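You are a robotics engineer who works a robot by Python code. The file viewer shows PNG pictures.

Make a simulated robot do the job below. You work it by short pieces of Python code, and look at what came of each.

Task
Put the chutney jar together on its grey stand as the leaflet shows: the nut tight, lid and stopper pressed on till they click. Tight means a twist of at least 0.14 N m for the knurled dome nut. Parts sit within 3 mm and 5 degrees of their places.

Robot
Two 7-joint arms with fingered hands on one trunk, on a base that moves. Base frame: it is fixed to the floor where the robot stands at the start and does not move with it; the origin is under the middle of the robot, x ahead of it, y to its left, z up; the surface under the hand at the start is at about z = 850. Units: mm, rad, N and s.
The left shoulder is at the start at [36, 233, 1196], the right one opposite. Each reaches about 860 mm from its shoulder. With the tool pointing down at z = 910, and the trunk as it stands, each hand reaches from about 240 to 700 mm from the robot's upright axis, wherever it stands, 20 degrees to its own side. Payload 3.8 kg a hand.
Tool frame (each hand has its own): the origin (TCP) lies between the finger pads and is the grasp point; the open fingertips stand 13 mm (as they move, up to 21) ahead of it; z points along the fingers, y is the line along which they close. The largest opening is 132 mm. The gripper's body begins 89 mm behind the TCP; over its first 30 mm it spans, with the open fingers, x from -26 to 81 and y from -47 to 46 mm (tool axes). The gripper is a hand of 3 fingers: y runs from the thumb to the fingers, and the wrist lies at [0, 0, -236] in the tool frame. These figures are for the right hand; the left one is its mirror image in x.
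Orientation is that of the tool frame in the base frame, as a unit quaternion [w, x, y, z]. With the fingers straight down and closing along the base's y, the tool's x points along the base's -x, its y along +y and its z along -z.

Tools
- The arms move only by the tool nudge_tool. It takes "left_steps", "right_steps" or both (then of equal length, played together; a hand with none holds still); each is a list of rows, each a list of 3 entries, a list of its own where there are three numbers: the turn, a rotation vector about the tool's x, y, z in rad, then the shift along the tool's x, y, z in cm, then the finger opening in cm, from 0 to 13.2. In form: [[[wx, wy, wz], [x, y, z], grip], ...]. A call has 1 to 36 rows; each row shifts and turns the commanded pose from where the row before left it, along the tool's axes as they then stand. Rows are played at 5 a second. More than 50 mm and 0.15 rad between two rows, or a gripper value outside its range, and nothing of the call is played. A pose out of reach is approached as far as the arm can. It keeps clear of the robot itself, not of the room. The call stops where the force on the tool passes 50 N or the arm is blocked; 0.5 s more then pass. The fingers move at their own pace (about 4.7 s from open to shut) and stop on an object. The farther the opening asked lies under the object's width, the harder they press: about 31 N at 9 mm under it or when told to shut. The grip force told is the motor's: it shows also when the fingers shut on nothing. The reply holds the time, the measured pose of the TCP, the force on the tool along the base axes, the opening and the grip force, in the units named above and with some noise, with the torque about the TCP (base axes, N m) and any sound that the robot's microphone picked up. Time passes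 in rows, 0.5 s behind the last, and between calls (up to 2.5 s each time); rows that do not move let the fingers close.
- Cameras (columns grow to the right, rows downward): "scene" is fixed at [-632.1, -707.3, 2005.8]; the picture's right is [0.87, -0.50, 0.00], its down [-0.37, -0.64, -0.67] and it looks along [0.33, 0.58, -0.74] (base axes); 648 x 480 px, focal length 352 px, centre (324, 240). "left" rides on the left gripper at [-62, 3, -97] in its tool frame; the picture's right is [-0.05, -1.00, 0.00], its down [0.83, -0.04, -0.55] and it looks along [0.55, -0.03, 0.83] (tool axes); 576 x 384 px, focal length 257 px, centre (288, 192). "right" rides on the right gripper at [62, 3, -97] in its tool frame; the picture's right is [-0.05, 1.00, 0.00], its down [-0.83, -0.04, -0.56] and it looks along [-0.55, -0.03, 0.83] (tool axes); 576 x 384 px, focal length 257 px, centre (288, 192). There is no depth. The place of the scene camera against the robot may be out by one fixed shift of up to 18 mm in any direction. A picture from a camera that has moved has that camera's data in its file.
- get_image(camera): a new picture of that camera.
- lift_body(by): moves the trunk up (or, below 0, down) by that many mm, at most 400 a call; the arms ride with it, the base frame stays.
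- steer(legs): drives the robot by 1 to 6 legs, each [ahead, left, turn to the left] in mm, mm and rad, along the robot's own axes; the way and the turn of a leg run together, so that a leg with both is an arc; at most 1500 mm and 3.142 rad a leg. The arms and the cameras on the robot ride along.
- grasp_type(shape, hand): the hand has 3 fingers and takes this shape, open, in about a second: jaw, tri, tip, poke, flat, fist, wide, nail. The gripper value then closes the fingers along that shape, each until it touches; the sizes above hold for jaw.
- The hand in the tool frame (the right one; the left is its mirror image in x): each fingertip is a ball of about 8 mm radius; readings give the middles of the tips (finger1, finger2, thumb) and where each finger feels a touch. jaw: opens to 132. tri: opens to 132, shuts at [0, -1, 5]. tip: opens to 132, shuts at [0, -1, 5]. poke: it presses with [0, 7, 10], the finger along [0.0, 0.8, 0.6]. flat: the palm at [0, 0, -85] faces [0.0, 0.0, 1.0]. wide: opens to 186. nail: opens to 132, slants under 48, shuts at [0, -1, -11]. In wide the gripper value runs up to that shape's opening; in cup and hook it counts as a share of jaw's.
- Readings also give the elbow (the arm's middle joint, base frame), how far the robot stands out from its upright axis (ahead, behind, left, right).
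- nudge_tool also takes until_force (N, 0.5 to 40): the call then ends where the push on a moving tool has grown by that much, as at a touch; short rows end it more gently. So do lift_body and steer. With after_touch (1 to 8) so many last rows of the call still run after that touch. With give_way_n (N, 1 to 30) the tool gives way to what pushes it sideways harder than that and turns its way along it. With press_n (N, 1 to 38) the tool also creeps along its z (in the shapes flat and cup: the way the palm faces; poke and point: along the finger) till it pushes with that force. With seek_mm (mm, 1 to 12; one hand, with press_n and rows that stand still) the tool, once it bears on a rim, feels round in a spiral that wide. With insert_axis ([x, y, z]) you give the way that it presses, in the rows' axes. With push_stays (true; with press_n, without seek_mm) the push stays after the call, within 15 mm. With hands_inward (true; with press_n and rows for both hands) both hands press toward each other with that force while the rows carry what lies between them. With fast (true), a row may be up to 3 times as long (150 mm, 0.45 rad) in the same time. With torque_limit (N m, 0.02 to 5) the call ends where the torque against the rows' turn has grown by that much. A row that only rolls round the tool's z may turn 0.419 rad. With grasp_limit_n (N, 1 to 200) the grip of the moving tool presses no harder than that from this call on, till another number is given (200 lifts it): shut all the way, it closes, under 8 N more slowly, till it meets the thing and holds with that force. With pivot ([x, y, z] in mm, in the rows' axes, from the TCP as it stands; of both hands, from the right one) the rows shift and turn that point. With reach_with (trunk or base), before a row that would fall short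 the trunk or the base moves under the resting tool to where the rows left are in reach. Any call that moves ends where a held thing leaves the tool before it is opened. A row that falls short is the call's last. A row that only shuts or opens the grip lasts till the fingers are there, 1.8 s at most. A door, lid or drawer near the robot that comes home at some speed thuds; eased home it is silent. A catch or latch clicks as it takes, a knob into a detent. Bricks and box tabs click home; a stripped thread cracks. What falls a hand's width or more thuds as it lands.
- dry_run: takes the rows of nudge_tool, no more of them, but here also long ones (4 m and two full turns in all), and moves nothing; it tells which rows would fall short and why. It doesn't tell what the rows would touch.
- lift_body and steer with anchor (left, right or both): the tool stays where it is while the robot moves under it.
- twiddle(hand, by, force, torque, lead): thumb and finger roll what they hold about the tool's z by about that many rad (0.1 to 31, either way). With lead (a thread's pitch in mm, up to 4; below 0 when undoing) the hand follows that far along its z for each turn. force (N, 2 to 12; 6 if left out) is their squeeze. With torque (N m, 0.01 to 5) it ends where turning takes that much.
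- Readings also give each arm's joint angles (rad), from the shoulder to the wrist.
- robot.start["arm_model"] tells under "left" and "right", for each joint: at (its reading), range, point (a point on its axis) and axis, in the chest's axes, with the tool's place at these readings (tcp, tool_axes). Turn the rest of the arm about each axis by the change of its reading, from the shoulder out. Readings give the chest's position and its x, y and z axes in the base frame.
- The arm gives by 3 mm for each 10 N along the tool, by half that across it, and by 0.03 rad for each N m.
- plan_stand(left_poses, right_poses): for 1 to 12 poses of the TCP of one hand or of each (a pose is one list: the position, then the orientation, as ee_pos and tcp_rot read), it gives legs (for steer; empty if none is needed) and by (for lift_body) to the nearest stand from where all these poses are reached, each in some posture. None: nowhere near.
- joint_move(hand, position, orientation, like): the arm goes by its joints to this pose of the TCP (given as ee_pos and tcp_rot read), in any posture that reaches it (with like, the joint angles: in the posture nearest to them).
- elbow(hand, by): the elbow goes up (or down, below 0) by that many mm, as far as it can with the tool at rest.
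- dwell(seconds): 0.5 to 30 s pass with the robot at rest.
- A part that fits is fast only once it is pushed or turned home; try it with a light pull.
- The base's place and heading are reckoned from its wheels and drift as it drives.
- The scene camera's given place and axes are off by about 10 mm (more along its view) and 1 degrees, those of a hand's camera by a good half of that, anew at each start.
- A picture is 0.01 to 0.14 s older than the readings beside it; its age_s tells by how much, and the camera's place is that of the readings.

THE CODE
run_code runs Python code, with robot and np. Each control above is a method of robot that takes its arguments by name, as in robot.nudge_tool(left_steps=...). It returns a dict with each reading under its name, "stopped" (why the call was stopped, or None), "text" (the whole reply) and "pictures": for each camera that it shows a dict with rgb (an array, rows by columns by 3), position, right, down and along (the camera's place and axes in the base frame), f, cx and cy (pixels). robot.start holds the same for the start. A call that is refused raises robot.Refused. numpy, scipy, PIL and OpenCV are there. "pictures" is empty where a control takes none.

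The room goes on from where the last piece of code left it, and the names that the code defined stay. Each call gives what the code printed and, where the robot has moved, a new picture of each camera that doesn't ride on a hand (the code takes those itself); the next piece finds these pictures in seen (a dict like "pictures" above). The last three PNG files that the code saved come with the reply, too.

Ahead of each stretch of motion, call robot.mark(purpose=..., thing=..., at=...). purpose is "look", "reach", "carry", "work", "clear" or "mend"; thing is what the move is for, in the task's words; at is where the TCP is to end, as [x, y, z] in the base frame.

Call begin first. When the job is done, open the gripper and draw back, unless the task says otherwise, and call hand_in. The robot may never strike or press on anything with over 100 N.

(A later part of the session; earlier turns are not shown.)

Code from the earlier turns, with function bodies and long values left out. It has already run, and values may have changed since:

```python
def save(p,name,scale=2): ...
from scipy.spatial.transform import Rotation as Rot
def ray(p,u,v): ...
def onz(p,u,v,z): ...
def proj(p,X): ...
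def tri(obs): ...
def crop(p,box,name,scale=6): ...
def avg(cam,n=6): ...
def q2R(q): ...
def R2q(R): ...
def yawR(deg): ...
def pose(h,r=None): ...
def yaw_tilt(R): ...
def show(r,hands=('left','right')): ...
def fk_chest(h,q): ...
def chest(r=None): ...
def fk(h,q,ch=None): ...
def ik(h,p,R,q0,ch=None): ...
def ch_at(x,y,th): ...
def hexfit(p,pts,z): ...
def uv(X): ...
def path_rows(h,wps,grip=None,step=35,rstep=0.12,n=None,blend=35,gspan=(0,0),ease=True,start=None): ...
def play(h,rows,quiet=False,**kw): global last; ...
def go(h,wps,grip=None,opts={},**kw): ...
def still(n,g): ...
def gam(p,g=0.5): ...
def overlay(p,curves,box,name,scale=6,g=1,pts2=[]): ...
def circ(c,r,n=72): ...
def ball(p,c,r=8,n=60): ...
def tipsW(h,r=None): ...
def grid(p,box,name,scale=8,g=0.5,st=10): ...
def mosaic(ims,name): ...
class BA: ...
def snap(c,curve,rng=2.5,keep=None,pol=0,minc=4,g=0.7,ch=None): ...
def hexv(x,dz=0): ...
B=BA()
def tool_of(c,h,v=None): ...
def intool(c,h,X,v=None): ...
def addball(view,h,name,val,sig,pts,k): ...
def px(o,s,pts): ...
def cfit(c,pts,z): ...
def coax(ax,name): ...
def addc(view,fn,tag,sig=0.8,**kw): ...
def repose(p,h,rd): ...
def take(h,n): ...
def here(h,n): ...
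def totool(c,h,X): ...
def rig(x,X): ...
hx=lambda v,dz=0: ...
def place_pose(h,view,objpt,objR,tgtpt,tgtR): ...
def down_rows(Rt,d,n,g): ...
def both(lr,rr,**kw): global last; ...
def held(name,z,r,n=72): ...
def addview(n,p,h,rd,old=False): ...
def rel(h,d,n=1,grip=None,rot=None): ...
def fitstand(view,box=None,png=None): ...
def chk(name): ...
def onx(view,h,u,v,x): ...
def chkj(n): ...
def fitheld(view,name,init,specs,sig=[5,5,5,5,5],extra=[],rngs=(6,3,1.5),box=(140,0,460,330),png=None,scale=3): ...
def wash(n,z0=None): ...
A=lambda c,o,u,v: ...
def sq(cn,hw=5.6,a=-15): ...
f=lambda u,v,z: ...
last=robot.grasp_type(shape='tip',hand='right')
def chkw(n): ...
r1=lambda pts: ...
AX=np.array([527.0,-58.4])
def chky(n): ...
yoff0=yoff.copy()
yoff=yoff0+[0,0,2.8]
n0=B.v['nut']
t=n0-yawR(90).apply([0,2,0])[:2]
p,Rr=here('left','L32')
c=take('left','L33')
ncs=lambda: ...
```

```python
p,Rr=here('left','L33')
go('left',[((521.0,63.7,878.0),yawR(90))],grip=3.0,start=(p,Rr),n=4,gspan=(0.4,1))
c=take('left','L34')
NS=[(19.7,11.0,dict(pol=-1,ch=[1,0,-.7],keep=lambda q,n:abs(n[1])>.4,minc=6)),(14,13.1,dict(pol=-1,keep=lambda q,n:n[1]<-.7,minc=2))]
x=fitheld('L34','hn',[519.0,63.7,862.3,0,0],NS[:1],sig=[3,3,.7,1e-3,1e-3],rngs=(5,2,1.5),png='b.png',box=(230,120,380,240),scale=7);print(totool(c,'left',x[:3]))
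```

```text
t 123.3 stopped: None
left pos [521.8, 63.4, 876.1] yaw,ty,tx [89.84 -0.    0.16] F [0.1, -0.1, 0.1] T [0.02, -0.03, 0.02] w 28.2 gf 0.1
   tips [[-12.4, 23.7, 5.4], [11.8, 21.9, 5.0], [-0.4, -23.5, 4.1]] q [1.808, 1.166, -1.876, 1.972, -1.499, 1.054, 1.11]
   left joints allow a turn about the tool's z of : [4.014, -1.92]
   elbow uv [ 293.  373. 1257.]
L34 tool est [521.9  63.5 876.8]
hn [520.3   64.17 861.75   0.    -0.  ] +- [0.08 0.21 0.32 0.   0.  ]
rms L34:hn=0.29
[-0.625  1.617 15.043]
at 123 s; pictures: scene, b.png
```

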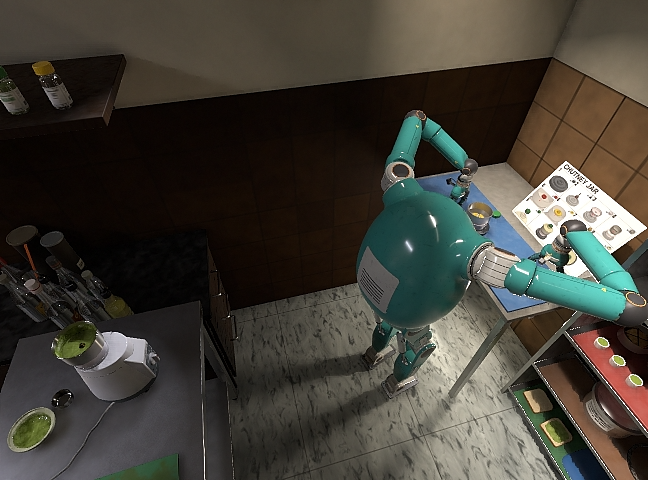

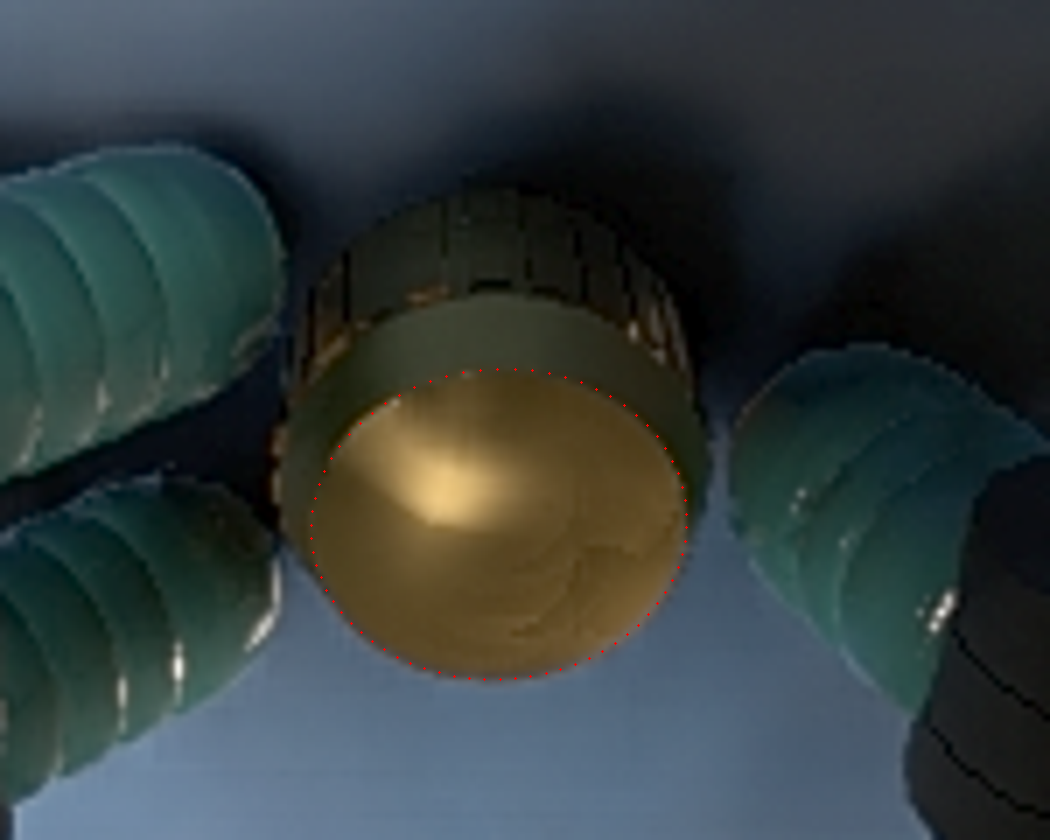

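```python
play('left',still(2,0.8),grasp_limit_n=10)
c=take('left','L35');x=fitheld('L35','hn',np.r_[x[:3],0,0],NS[:1],sig=[3,3,.5,1e-3,1e-3],rngs=(5,2,1.5),png='b.png',box=(230,120,380,240),scale=7);noff=totool(c,'left',x[:3]);print(noff)
assert all(t is not None for t in last['left_touch'])
t=AX-yawR(172).apply(noff)[:2]
robot.mark(purpose='carry',thing='dome nut',at=[t[0],t[1],957])
p,Rr=here('left','L35')
rows=path_rows('left',[((p[0],p[1],950),yawR(95)),((p[0],p[1]-5,1003),yawR(115)),((t[0],t[1]+5,1003),yawR(165)),((t[0],t[1],980),yawR(172))],start=(p,Rr),step=26,rstep=0.125,blend=25)
print(len(rows),max(np.linalg.norm(r[0]) for r in rows));play('left',rows)
RS2=[(0,52.55,dict(pol=-1,ch=[1,0,-.5],keep=lambda q,n:-.75<n[1]<-.1)),(0,49.56,dict(pol=1,keep=lambda q,n:n[1]<-.1 or n[1]>.9,minc=8))]
def chkn(n,tilt=1e-3):
    c=take('left',n);o=tool_of(c,'left')[0]
    x=fitheld(n,'hn',np.r_[intool(c,'left',noff),0,0],NS[:1],sig=[3,3,.5,tilt,tilt],rngs=(4,2,1.5))
    j=fitheld(n,'rim',np.r_[AX,965,0,0],RS2,sig=[3,3,3,1e-3,1e-3],rngs=(5,3,1.5))
    print('nut-rim',x[:3]-j[:3],x[3:],'nut in tool',totool(c,'left',x[:3]),'axis in tool',totool(c,'left',j[:3]))
    overlay(c,[held('hn',19.7,11,24)(B.v,c),circ(j[:3],49.56),circ(j[:3]+[0,0,-21.5],2.8,10),held('hn',0,13.1,24)(B.v,c)],(120,40,480,330),'a.png',3,.7)
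    return x,j
x,j=chkn('L36');overlay(B.cam('L36'),[circ(j[:3]+[0,0,-21.5],2.8,10)],(230,120,380,240),'c.png',7,.7)
```

```text
t 124.5 stopped: None
left pos [521.8, 63.4, 876.1] yaw,ty,tx [89.84 -0.    0.16] F [0.2, 1.1, -0.5] T [-0.01, 0.0, -0.01] w 17.6 gf 7.3
   tips [[-12.8, 18.1, 5.3], [12.4, 18.0, 4.6], [-0.1, -15.9, 3.8]] q [1.808, 1.168, -1.876, 1.972, -1.499, 1.054, 1.11]
   left_mean force : [0.03, -0.04, 0.23]
   left_touch : [[-7.1, 13.1, 4.6], [7.8, 13.4, 4.7], [0.6, -8.5, 3.9]]
   right_mean force : [0.11, -0.09, 0.03]
   left joints allow a turn about the tool's z of : [4.014, -1.92]
   elbow uv [ 293.  373. 1257.]
L35 tool est [521.9  63.6 876.8]
hn [518.12  64.22 861.94   0.    -0.  ] +- [0.08 0.2  0.3  0.   0.  ]
rms L35:hn=0.40
[-0.532  3.808 14.891]
18 0.12211694779164849
t 128.5 stopped: None
left pos [529.0, -54.2, 982.2] yaw,ty,tx [172.43  -0.09  -0.35] F [0.4, 0.4, -0.6] T [0.01, -0.01, 0.01] w 16.9 gf 9.7
   tips [[-12.8, 18.1, 5.3], [12.2, 16.8, 4.7], [-0.6, -15.1, 3.6]] q [2.142, 0.927, -1.887, 1.883, -1.18, 1.124, 2.642]
   left_touch : [[-8.1, 12.8, 5.4], [7.5, 12.9, 6.0], [0.3, -8.7, 3.7]]
   left joints allow a turn about the tool's z of : [5.76, -0.873]
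   elbow uv [ 341.  292. 1337.]
L36 tool est [528.5 -54.5 982.6]
hn [527.21 -58.35 968.37  -0.    -0.  ] +- [0.21 0.07 0.3  0.   0.  ]
rms L36:hn=0.23
rim [527.85 -59.59 965.87  -0.    -0.  ] +- [0.05 0.06 0.16 0.   0.  ]
rms L36:rim=0.19 L36:rim=0.16
nut-rim [-0.633  1.248  2.498] [-0. -0.] nut in tool [-0.779  3.873 14.222] axis in tool [ 0.007  5.012 16.728]
at 129 s; pictures: scene, b.png, a.png, c.png
```

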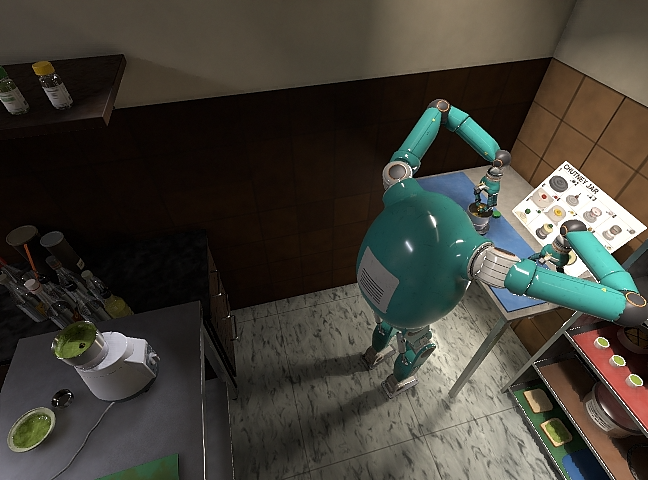

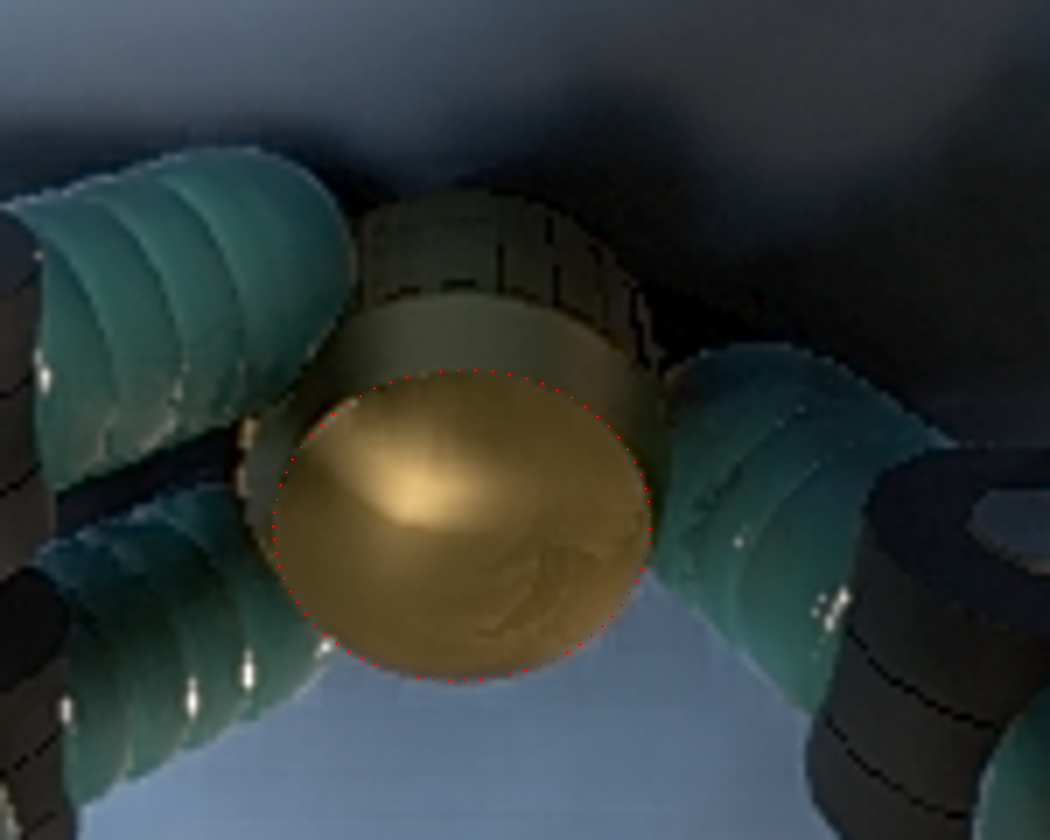

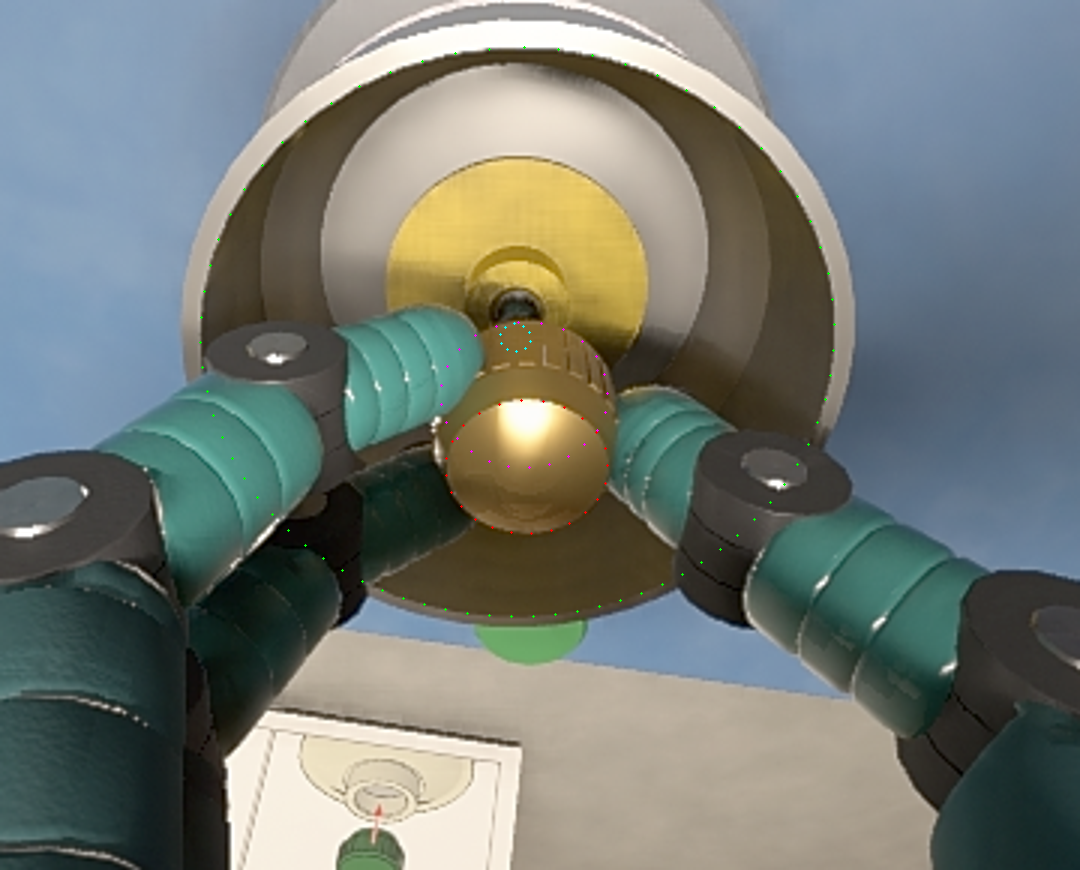

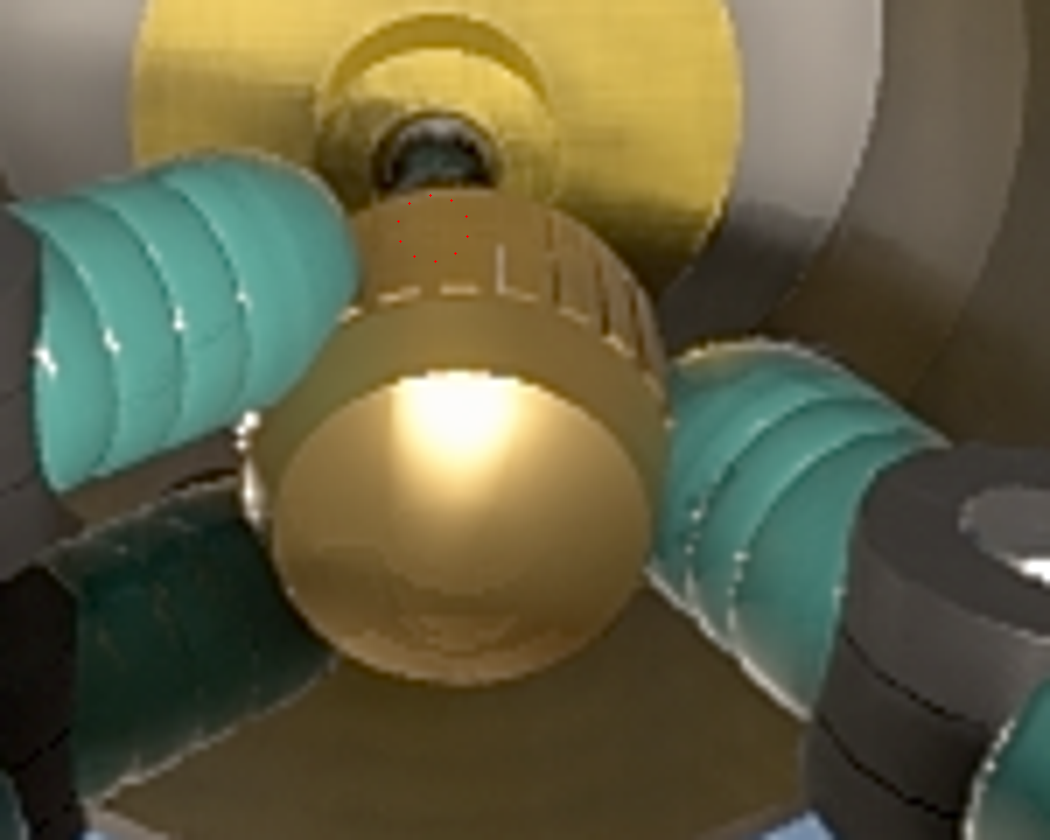

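```python
y=fitheld('L36','hy',np.r_[j[:2],j[2]-42.9,0,0],[(0,27.25,dict(pol=-1,ch=[.5,.5,-1],keep=lambda q,n:n[1]<0,minc=10)),(9,5.4,dict(pol=1,keep=lambda q,n:n[1]<0))],sig=[3,3,.3,1e-3,1e-3],rngs=(3,1.5));print('disc-rim',y[:3]-j[:3])
p,Rr=here('left','L36');c=B.cam('L36')
tg=np.r_[(j[:2]+y[:2])/2,j[2]-21.5+4]
pt,Rt=place_pose('left','L36',intool(c,'left',[-.55,3.85,14.8]),Rr*yawR(172.4).inv(),tg,Rot.identity());print(pt-p)
play('left',path_rows('left',[(pt,Rt)],start=(p,Rr),n=5))
x,j=chkn('L37')
y=fitheld('L37','hy',np.r_[j[:2],j[2]-42.9,0,0],[(0,27.25,dict(pol=-1,ch=[.5,.5,-1],keep=lambda q,n:n[1]<-.3,minc=10))],sig=[3,3,.3,1e-3,1e-3],rngs=(3,1.5));print('disc-rim',y[:3]-j[:3])
```

```text
hy [528.32 -59.25 922.7    0.    -0.  ] +- [0.1  0.09 0.28 0.   0.  ]
rms L36:hy=0.42 L36:hy=0.19
disc-rim [  0.477   0.341 -43.171]
[  0.666  -1.155 -19.399]
t 129.8 stopped: None
left pos [529.6, -55.9, 962.4] yaw,ty,tx [172.32  -0.09  -0.35] F [-0.3, 0.4, -1.2] T [-0.02, -0.02, 0.04] w 16.6 gf 6.6
   tips [[-12.8, 18.1, 5.3], [12.2, 16.8, 4.7], [-0.1, -16.5, 4.4]] q [2.11, 0.906, -1.902, 1.881, -1.216, 1.089, 2.658]
   left_touch : [[-8.7, 13.6, 5.2], [8.6, 12.3, 4.2], [-0.5, -9.0, 3.7]]
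   left joints allow a turn about the tool's z of : [5.76, -0.873]
   elbow uv [ 349.  290. 1323.]
L37 tool est [529.8 -55.7 962.5]
hn [528.23 -58.68 948.47  -0.    -0.  ] +- [0.23 0.08 0.31 0.   0.  ]
rms L37:hn=0.30
rim [528.1  -59.82 965.98  -0.    -0.  ] +- [0.04 0.05 0.11 0.   0.  ]
rms L37:rim=0.14 L37:rim=0.17
nut-rim [  0.127   1.139 -17.514] [-0. -0.] nut in tool [-1.15   3.119 14.022] axis in tool [-1.082  4.366 -3.484]
hy [528.54 -59.57 922.92  -0.    -0.  ] +- [0.1  0.12 0.29 0.   0.  ]
rms L37:hy=0.39
disc-rim [  0.437   0.248 -43.064]
at 130 s; pictures: scene, a.png
```

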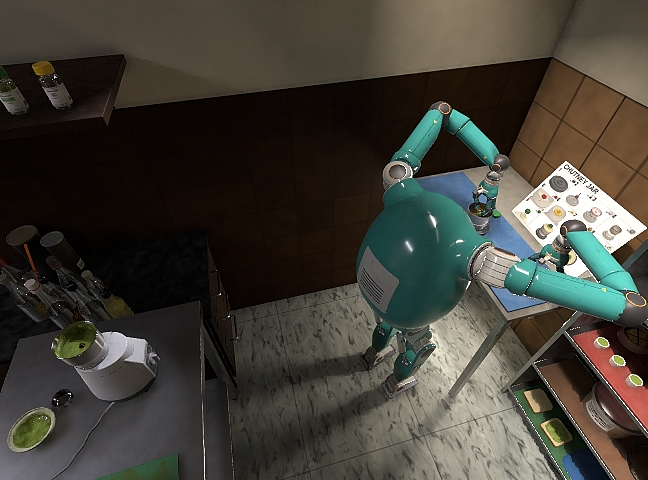

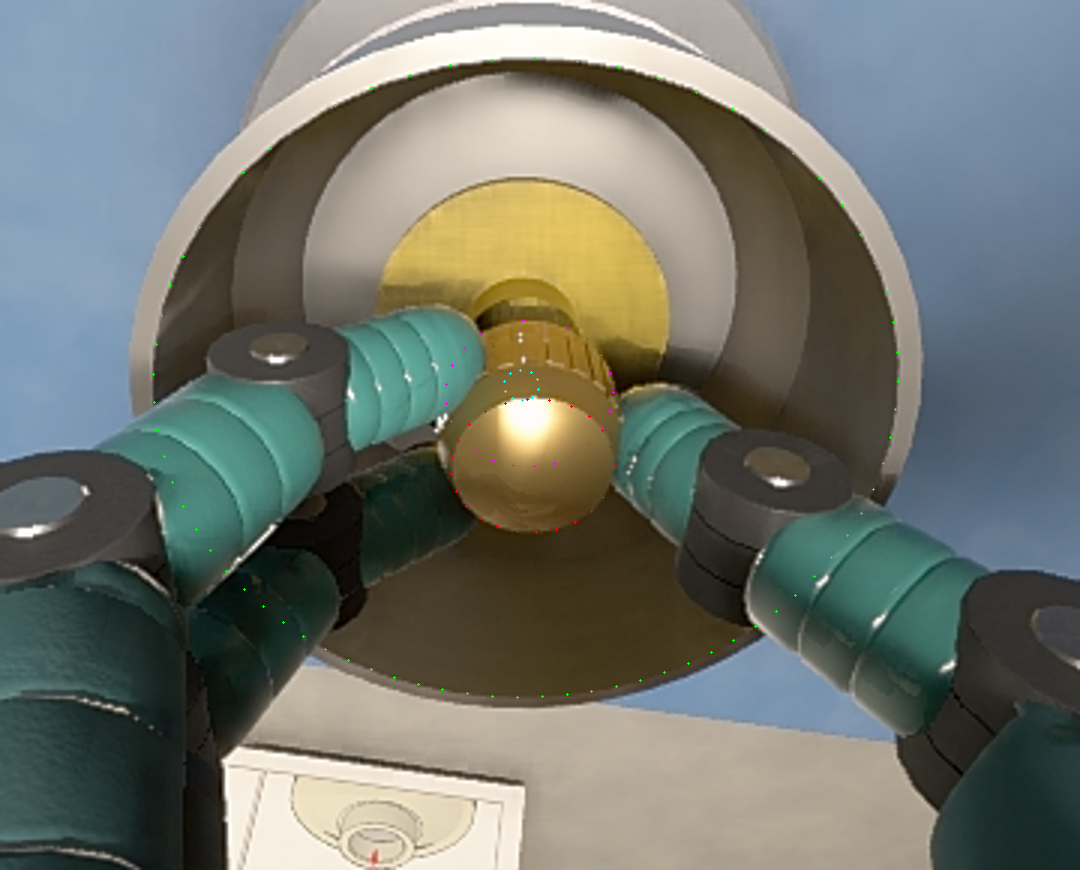

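```python
play('left',rel('left',[0,-0.8,-1.5],1)+rel('left',[0,0,-12],8),until_force=3)
x,j=chkn('L38',3)
```

```text
t 132.2 stopped: stopped in row 9 (left hand): the force on the tool changed by as much as was asked; the commanded pose now lies on the row's line, as far along as the tool got
left pos [529.5, -57.0, 950.5] yaw,ty,tx [172.32  -0.09  -0.35] F [-0.3, -0.2, 0.2] T [0.02, 0.0, -0.03] w 16.8 gf 8.8
   tips [[-12.8, 18.1, 5.3], [12.2, 16.8, 4.7], [-0.1, -16.5, 4.4]] q [2.093, 0.894, -1.909, 1.88, -1.234, 1.072, 2.669]
   left_touch : [[-8.3, 12.7, 5.2], [8.1, 11.8, 5.1], [0.2, -8.7, 3.9]]
   left joints allow a turn about the tool's z of : [5.76, -0.349]
   stopped in row 9 (left hand) : the force on the tool changed by as much as was asked; the commanded pose now lies on the row's line, as far along as the tool got
   elbow uv [ 354.  289. 1321.]
L38 tool est [529.  -56.8 951.2]
hn [528.59 -60.11 936.65  -0.62  -1.42] +- [0.52 0.31 0.43 0.91 0.85]
rms L38:hn=0.39
rim [527.16 -59.65 966.98  -0.    -0.  ] +- [0.06 0.09 0.11 0.   0.  ]
rms L38:rim=0.65 L38:rim=0.57
nut-rim [  1.426  -0.461 -30.325] [-0.619 -1.417] nut in tool [-0.011  3.267 14.586] axis in tool [ -1.414   3.177 -15.743]
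at 132 s; pictures: scene, a.png
```

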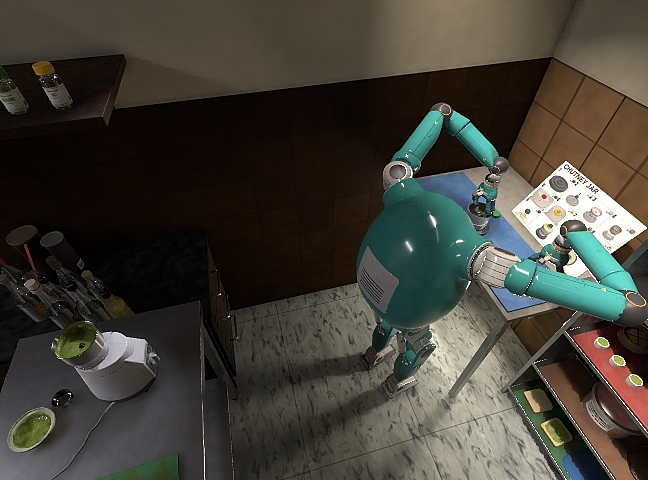

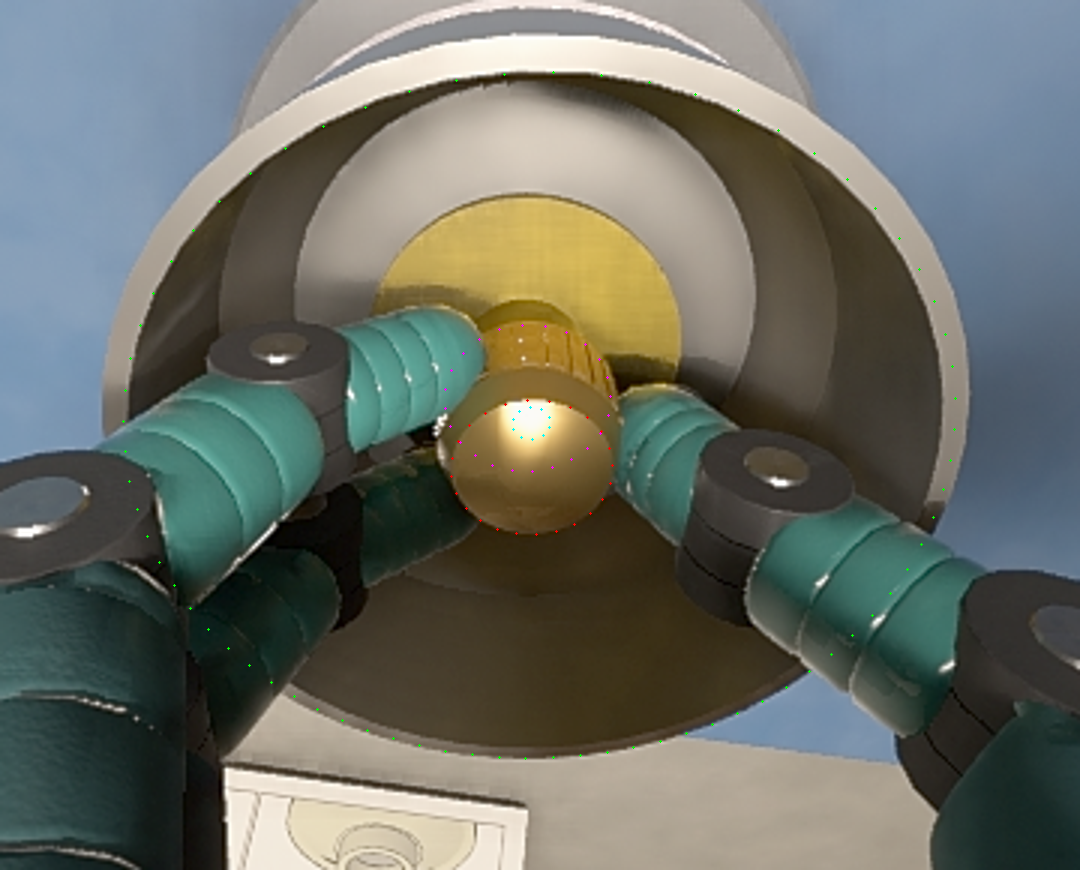

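```python
robot.mark(purpose='work',thing='dome nut',at=[AX[0],AX[1],946])
RS2=[(0,52.55,dict(pol=-1,ch=[1,0,-.5],keep=lambda q,n:-.75<n[1]<-.1)),(0,49.56,dict(pol=1,keep=lambda q,n:n[1]<-.1,minc=8))]
PV=[-0.5,3.4,10]
play('left',[[[0,0,0.28],[0,0,0],0.8] for i in range(20)],pivot=PV,press_n=3,torque_limit=0.12,grasp_limit_n=12)
print(last['text'][:400])
x,j=chkn('L39')
```

```text
t 136.8 stopped: None
left pos [527.0, -55.5, 950.5] yaw,ty,tx [-148.31   -0.03   -0.11] F [-0.5, -0.2, 2.2] T [0.01, 0.01, 0.03] w 16.7 gf 11.8
   tips [[-12.8, 18.1, 5.3], [12.0, 16.6, 3.7], [0.1, -15.1, 4.2]] q [1.716, 0.927, -1.421, 1.894, -1.478, 1.415, -2.84]
   left_touch : [[-7.4, 13.1, 5.3], [8.2, 11.8, 3.9], [0.7, -8.9, 4.1]]
   left joints allow a turn about the tool's z of : [0.175, -5.934]
   elbow uv [ 351.  327. 1228.]
time_s: 136.8
left_ee_pos: [527.0, -55.5, 950.5]
left_tcp_rot: [0.001, 0.962, 0.273, 0.0]
left_contact_force: [-0.5, -0.2, 2.2]
left_ft_torque: [0.01, 0.01, 0.03]
left_width: 16.7
left_grasp_force: 11.8
left_shape: tip
left_fingertips: [[-12.8, 18.1, 5.3], [12.0, 16.6, 3.7], [0.1, -15.1, 4.2]]
left_touch: [[-7.4, 13.1, 5.3], [8.2, 11.8, 3.9], [0.7, -8.9, 4.1]]
left_joint angles: [1.716, 0.927, -1.
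L39 tool est [526.5 -55.8 950.2]
hn [528.02 -58.96 935.93   0.    -0.  ] +- [0.22 0.2  0.36 0.   0.  ]
rms L39:hn=0.47
rim [527.45 -59.46 965.22   0.     0.  ] +- [0.04 0.04 0.16 0.   0.  ]
rms L39:rim=0.18 L39:rim=0.21
nut-rim [  0.57    0.504 -29.292] [ 0. -0.] nut in tool [-0.397  3.476 14.307] axis in tool [ -1.163   3.661 -14.983]
at 137 s; pictures: scene, a.png
```

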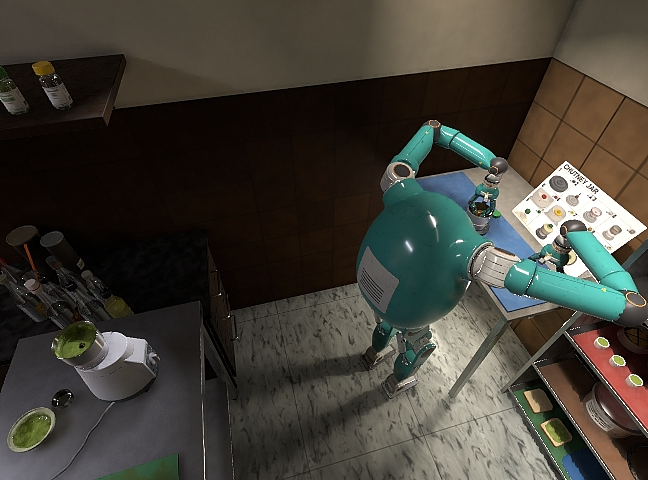

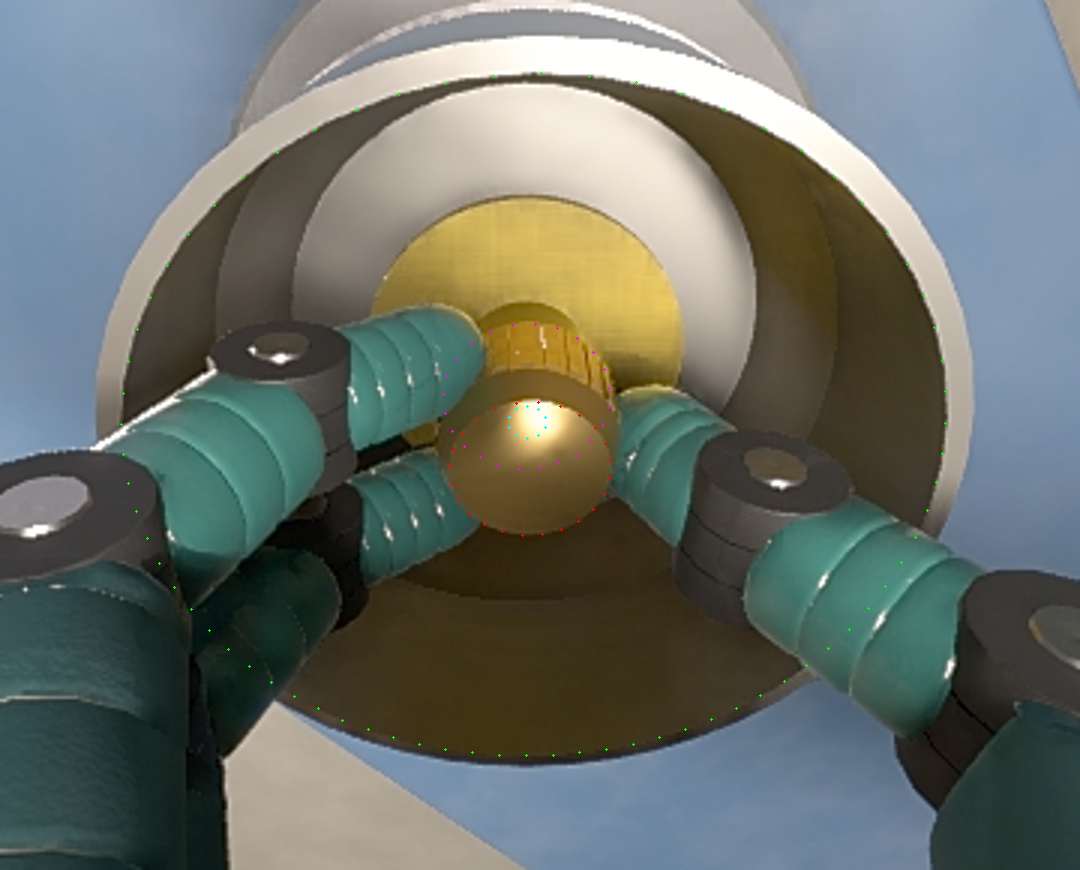

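```python
for n in ['L37','L38','L39']:
    c=B.cam(n);j=fitheld(n,'rim',np.r_[527.7,-59.5,965.5,0,0],RS2,sig=[3,3,3,1e-3,1e-3],rngs=(5,3,1.5))
    y=fitheld(n,'hy',np.r_[j[:2],j[2]-42.9,0,0],[(0,27.25,dict(pol=-1,ch=[.5,.5,-1],keep=lambda q,n:n[1]<-.3,minc=10))],sig=[3,3,.3,1e-3,1e-3],rngs=(3,1.5))
    print('==',n,totool(c,'left',j[:3]),y[:3]-j[:3])
mosaic([grid(B.cam(n),(255,125,340,225),None,7,.7) for n in ['L38','L39']],'a.png')
```

```text
rim [528.1  -59.82 965.94  -0.     0.  ] +- [0.04 0.05 0.23 0.   0.  ]
rms L37:rim=0.13 L37:rim=0.15
hy [528.55 -59.57 922.89  -0.    -0.  ] +- [0.1  0.12 0.29 0.   0.  ]
rms L37:hy=0.39
== L37 [-1.085  4.369 -3.442] [  0.452   0.257 -43.053]
rim [527.33 -60.08 964.77  -0.    -0.  ] +- [0.04 0.05 0.17 0.   0.  ]
rms L38:rim=0.15 L38:rim=0.16
hy [527.69 -60.51 921.71  -0.    -0.  ] +- [0.1  0.12 0.29 0.   0.  ]
rms L38:hy=0.41
== L38 [ -1.199   3.569 -13.535] [  0.362  -0.428 -43.065]
rim [527.45 -59.46 965.23   0.     0.  ] +- [0.04 0.04 0.19 0.   0.  ]
rms L39:rim=0.19 L39:rim=0.20
hy [527.49 -59.35 922.11   0.    -0.  ] +- [0.1  0.11 0.29 0.   0.  ]
rms L39:hy=0.45
== L39 [ -1.163   3.66  -14.991] [  0.044   0.111 -43.117]
at 137 s; pictures: a.png
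```

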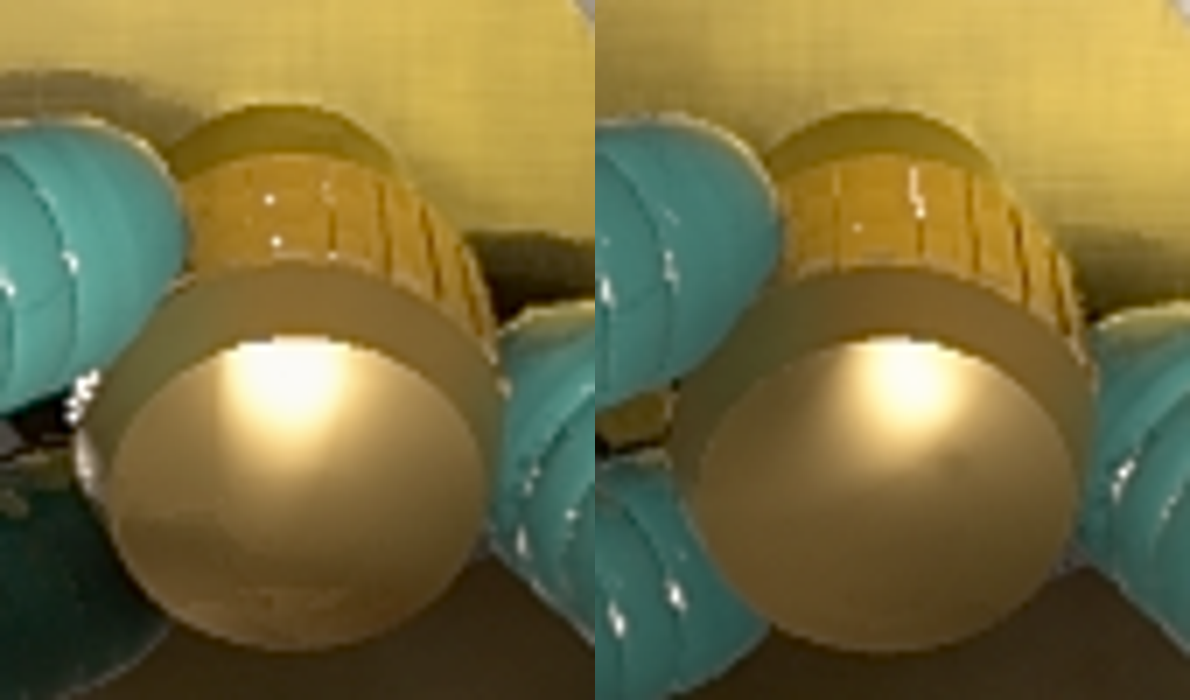

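```python
def nutstate(n):
    c=take('left',n);import io,contextlib
    with contextlib.redirect_stdout(io.StringIO()):
        j=fitheld(n,'rim',np.r_[527.5,-59.3,965.2,0,0],RS2,sig=[3,3,3,1e-3,1e-3],rngs=(6,3,1.5))
        x=fitheld(n,'hn',np.r_[j[:2]+[.3,0],intool(c,'left',[0,0,14.5])[2],0,0],NS[:1],sig=[3,3,.5,1e-3,1e-3],rngs=(4,2,1.5))
    a=totool(c,'left',j[:3]);print('rim centre in tool',a,'nut in tool',totool(c,'left',x[:3]),'nut-rim',x[:3]-j[:3],'rim',j[:3])
    overlay(c,[held('hn',19.7,11,24)(B.v,c),circ(j[:3],49.56)],(120,40,480,330),'a.png',3,.7);return a,totool(c,'left',x[:3])
def rewind(ang=5.5,n=14):
    play('left',[[[0,0,0],[0,0,0],2.5],[[0,0,0],[0,0.13,0],2.5]]+[[[0,0,-ang/n],[0,0,0],2.5] for i in range(n)],pivot=[-0.7,2.2,10])
rewind();nutstate('L40')
```

```text
t 141.1 stopped: None
left pos [529.7, -57.7, 949.1] yaw,ty,tx [167.03  -0.13   0.1 ] F [0.6, 0.0, 1.0] T [-0.02, -0.02, 0.0] w 24.0 gf 0.0
   tips [[-12.4, 19.4, 5.9], [11.9, 19.4, 6.0], [-0.3, -21.1, 4.0]] q [1.916, 0.92, -1.677, 1.88, -1.363, 1.239, 2.635]
   left joints allow a turn about the tool's z of : [5.585, -0.349]
   elbow uv [ 357.  307. 1278.]
L40 tool est [529.3 -57.9 949.5]
rim centre in tool [ -1.189   2.222 -15.728] nut in tool [-1.73   1.706 13.227] nut-rim [ -0.348   0.677 -28.956] rim [527.561 -59.852 965.203]
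at 141 s; pictures: scene, a.png
```

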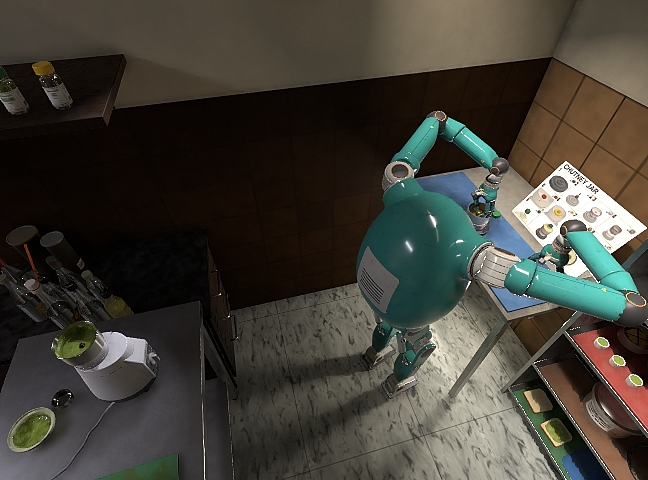

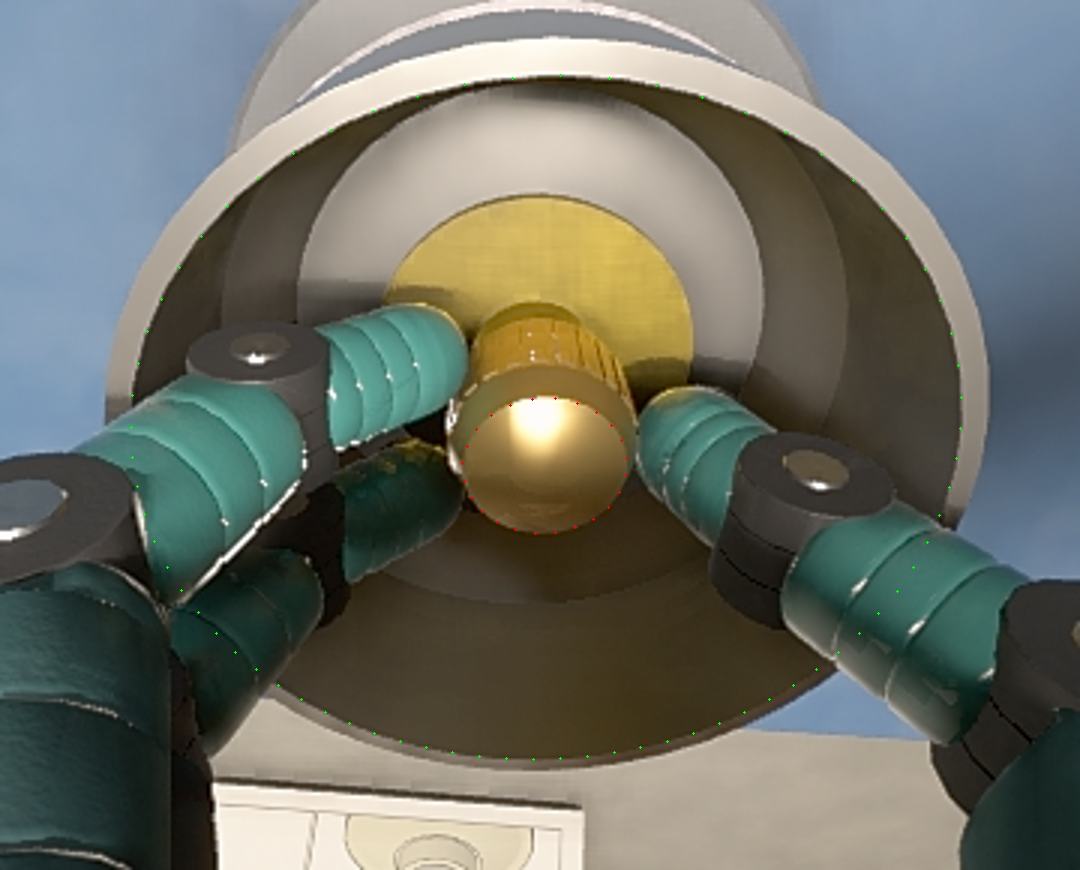

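```python
def stroke(nut,lim=0.12,g=12,step=0.275,n=20,dz=0):
    d=[float(np.clip(nut[0]+0.7,-1.5,1.5))/10,float(np.clip(nut[1]-3.3,-2.5,1))/10,dz/10]
    play('left',[[[0,0,0],d,2.5]]+still(1,0.8),grasp_limit_n=g)
    play('left',[[[0,0,step],[0,0,0],0.8] for i in range(n)],pivot=PV,press_n=3,torque_limit=lim,grasp_limit_n=g)
stroke([-1.4,1.9]);a,nu=nutstate('L41')
```

```text
t 142.3 stopped: None
left pos [528.2, -55.2, 949.3] yaw,ty,tx [166.91  -0.13   0.1 ] F [-0.1, -0.5, 0.6] T [0.02, -0.01, 0.03] w 18.0 gf 12.5
   tips [[-11.8, 17.8, 4.8], [12.3, 15.3, 5.2], [0.4, -17.3, 4.1]] q [1.915, 0.925, -1.677, 1.885, -1.365, 1.237, 2.63]
   left_touch : [[-9.0, 12.6, 4.9], [7.1, 11.9, 4.6], [0.0, -9.8, 4.4]]
   left joints allow a turn about the tool's z of : [5.585, -0.349]
   elbow uv [ 354.  310. 1276.]
t 146.7 stopped: None
left pos [526.4, -56.4, 946.9] yaw,ty,tx [-148.68   -0.11    0.03] F [0.2, 0.0, 2.5] T [-0.04, -0.02, 0.04] w 18.2 gf 12.4
   tips [[-11.8, 17.8, 4.8], [12.3, 15.3, 5.2], [0.4, -17.3, 4.1]] q [1.66, 0.915, -1.351, 1.894, -1.515, 1.468, -2.838]
   left_touch : [[-9.2, 13.1, 4.8], [7.4, 11.9, 5.2], [0.3, -9.8, 4.0]]
   left joints allow a turn about the tool's z of : [0.175, -5.76]
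   elbow uv [ 354.  326. 1214.]
L41 tool est [525.9 -56.7 947.3]
rim centre in tool [ -0.649   3.46  -17.808] nut in tool [-0.927  2.771 12.943] nut-rim [ -0.538   0.462 -30.753] rim [527.129 -60.002 965.119]
at 147 s; pictures: scene, a.png
```

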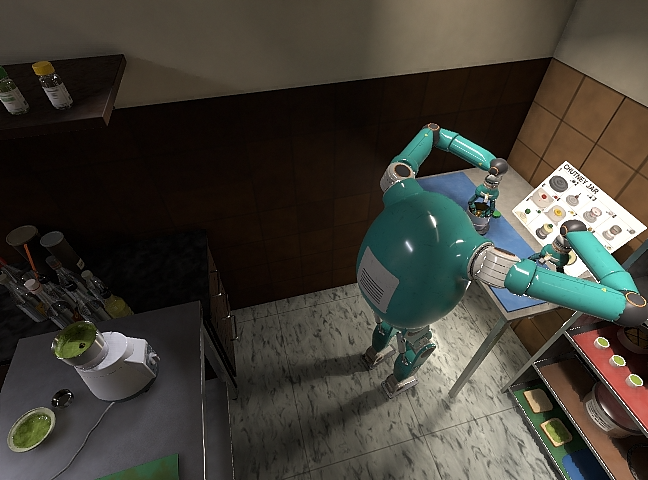

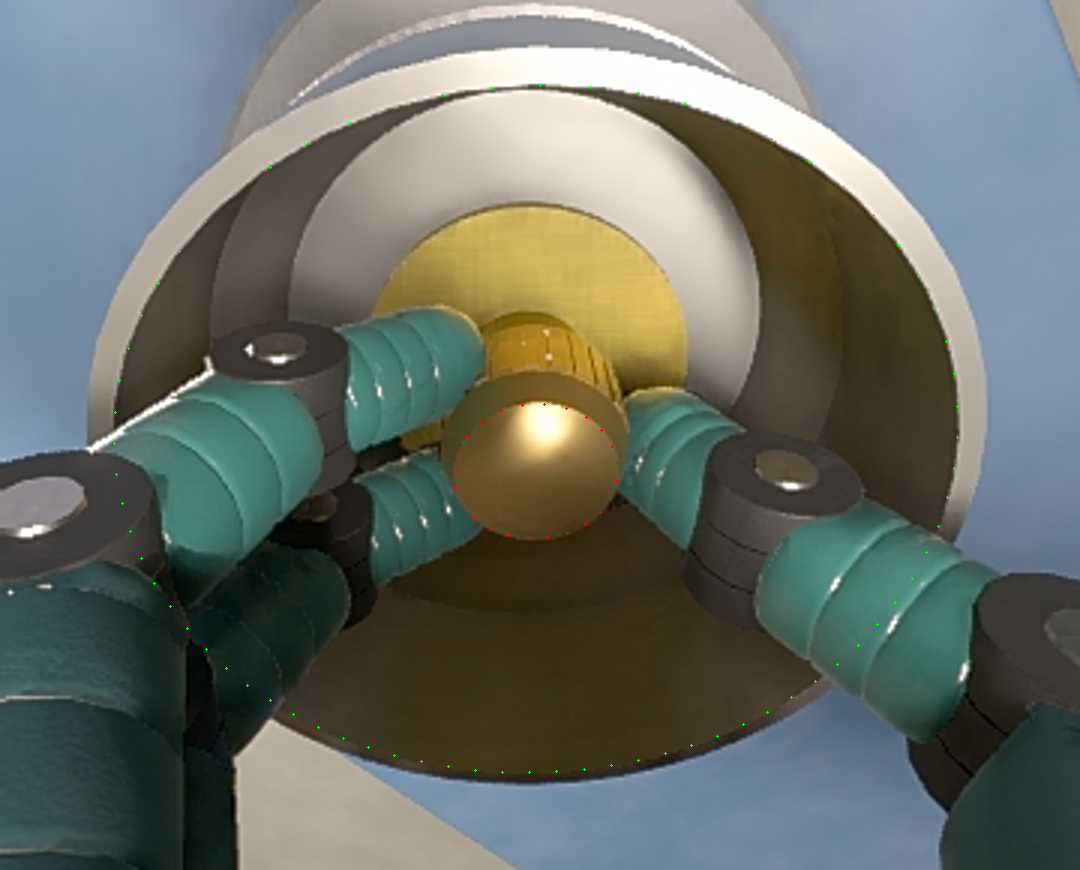

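```python
def rewind(ang=5.5,n=14,up=2.0):
    play('left',[[[0,0,0],[0,0,0],2.5],[[0,0,0],[0,0.11,-up/10],2.5]]+[[[0,0,-ang/n],[0,0,0],2.5] for i in range(n)],pivot=[-0.7,2.2,10])
rewind();a,nu=nutstate('L42')
stroke((a+nu)/2);a,nu=nutstate('L43')
```

```text
t 151.0 stopped: None
left pos [527.3, -56.4, 948.0] yaw,ty,tx [166.67  -0.13   0.1 ] F [-0.8, 0.4, -0.8] T [0.03, -0.02, 0.0] w 25.2 gf 0.0
   tips [[-12.6, 21.0, 5.4], [11.5, 20.0, 5.2], [0.6, -21.7, 3.7]] q [1.778, 0.925, -1.497, 1.887, -1.445, 1.365, 2.655]
   left joints allow a turn about the tool's z of : [5.585, -0.349]
   elbow uv [ 357.  319. 1244.]
L42 tool est [527.6 -57.  948.4]
rim centre in tool [ -0.221   2.467 -16.506] nut in tool [-0.839  1.976 13.496] nut-rim [ -0.422   0.675 -30.003] rim [526.764 -59.425 964.915]
t 152.2 stopped: None
left pos [528.2, -54.8, 948.4] yaw,ty,tx [166.67  -0.01   0.11] F [0.1, -0.2, 0.9] T [-0.04, -0.03, -0.04] w 19.6 gf 12.3
   tips [[-11.5, 18.4, 4.6], [11.8, 15.6, 4.4], [0.2, -16.7, 4.2]] q [1.778, 0.927, -1.497, 1.885, -1.447, 1.365, 2.651]
   left_touch : [[-7.8, 13.2, 4.8], [7.7, 12.0, 5.3], [-0.6, -10.8, 3.2]]
   left joints allow a turn about the tool's z of : [5.585, -0.349]
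   elbow uv [ 351.  321. 1242.]
t 156.7 stopped: None
left pos [526.5, -56.7, 945.8] yaw,ty,tx [-148.42   -0.22    0.06] F [0.2, 0.4, 2.2] T [-0.01, 0.03, 0.04] w 19.0 gf 12.0
   tips [[-12.3, 16.7, 5.3], [11.8, 15.6, 4.4], [0.1, -17.0, 3.2]] q [1.613, 0.904, -1.288, 1.895, -1.545, 1.513, -2.827]
   left_touch : [[-7.8, 14.7, 5.2], [7.8, 12.1, 5.3], [-1.8, -10.0, 2.9]]
   left joints allow a turn about the tool's z of : [0.175, -5.76]
   elbow uv [ 354.  328. 1198.]
L43 tool est [526.6 -56.4 946.2]
rim centre in tool [ -0.475   3.017 -18.756] nut in tool [-0.633  2.355 13.107] nut-rim [ -0.361   0.517 -31.865] rim [527.728 -59.266 964.97 ]
at 157 s; pictures: scene, a.png
```

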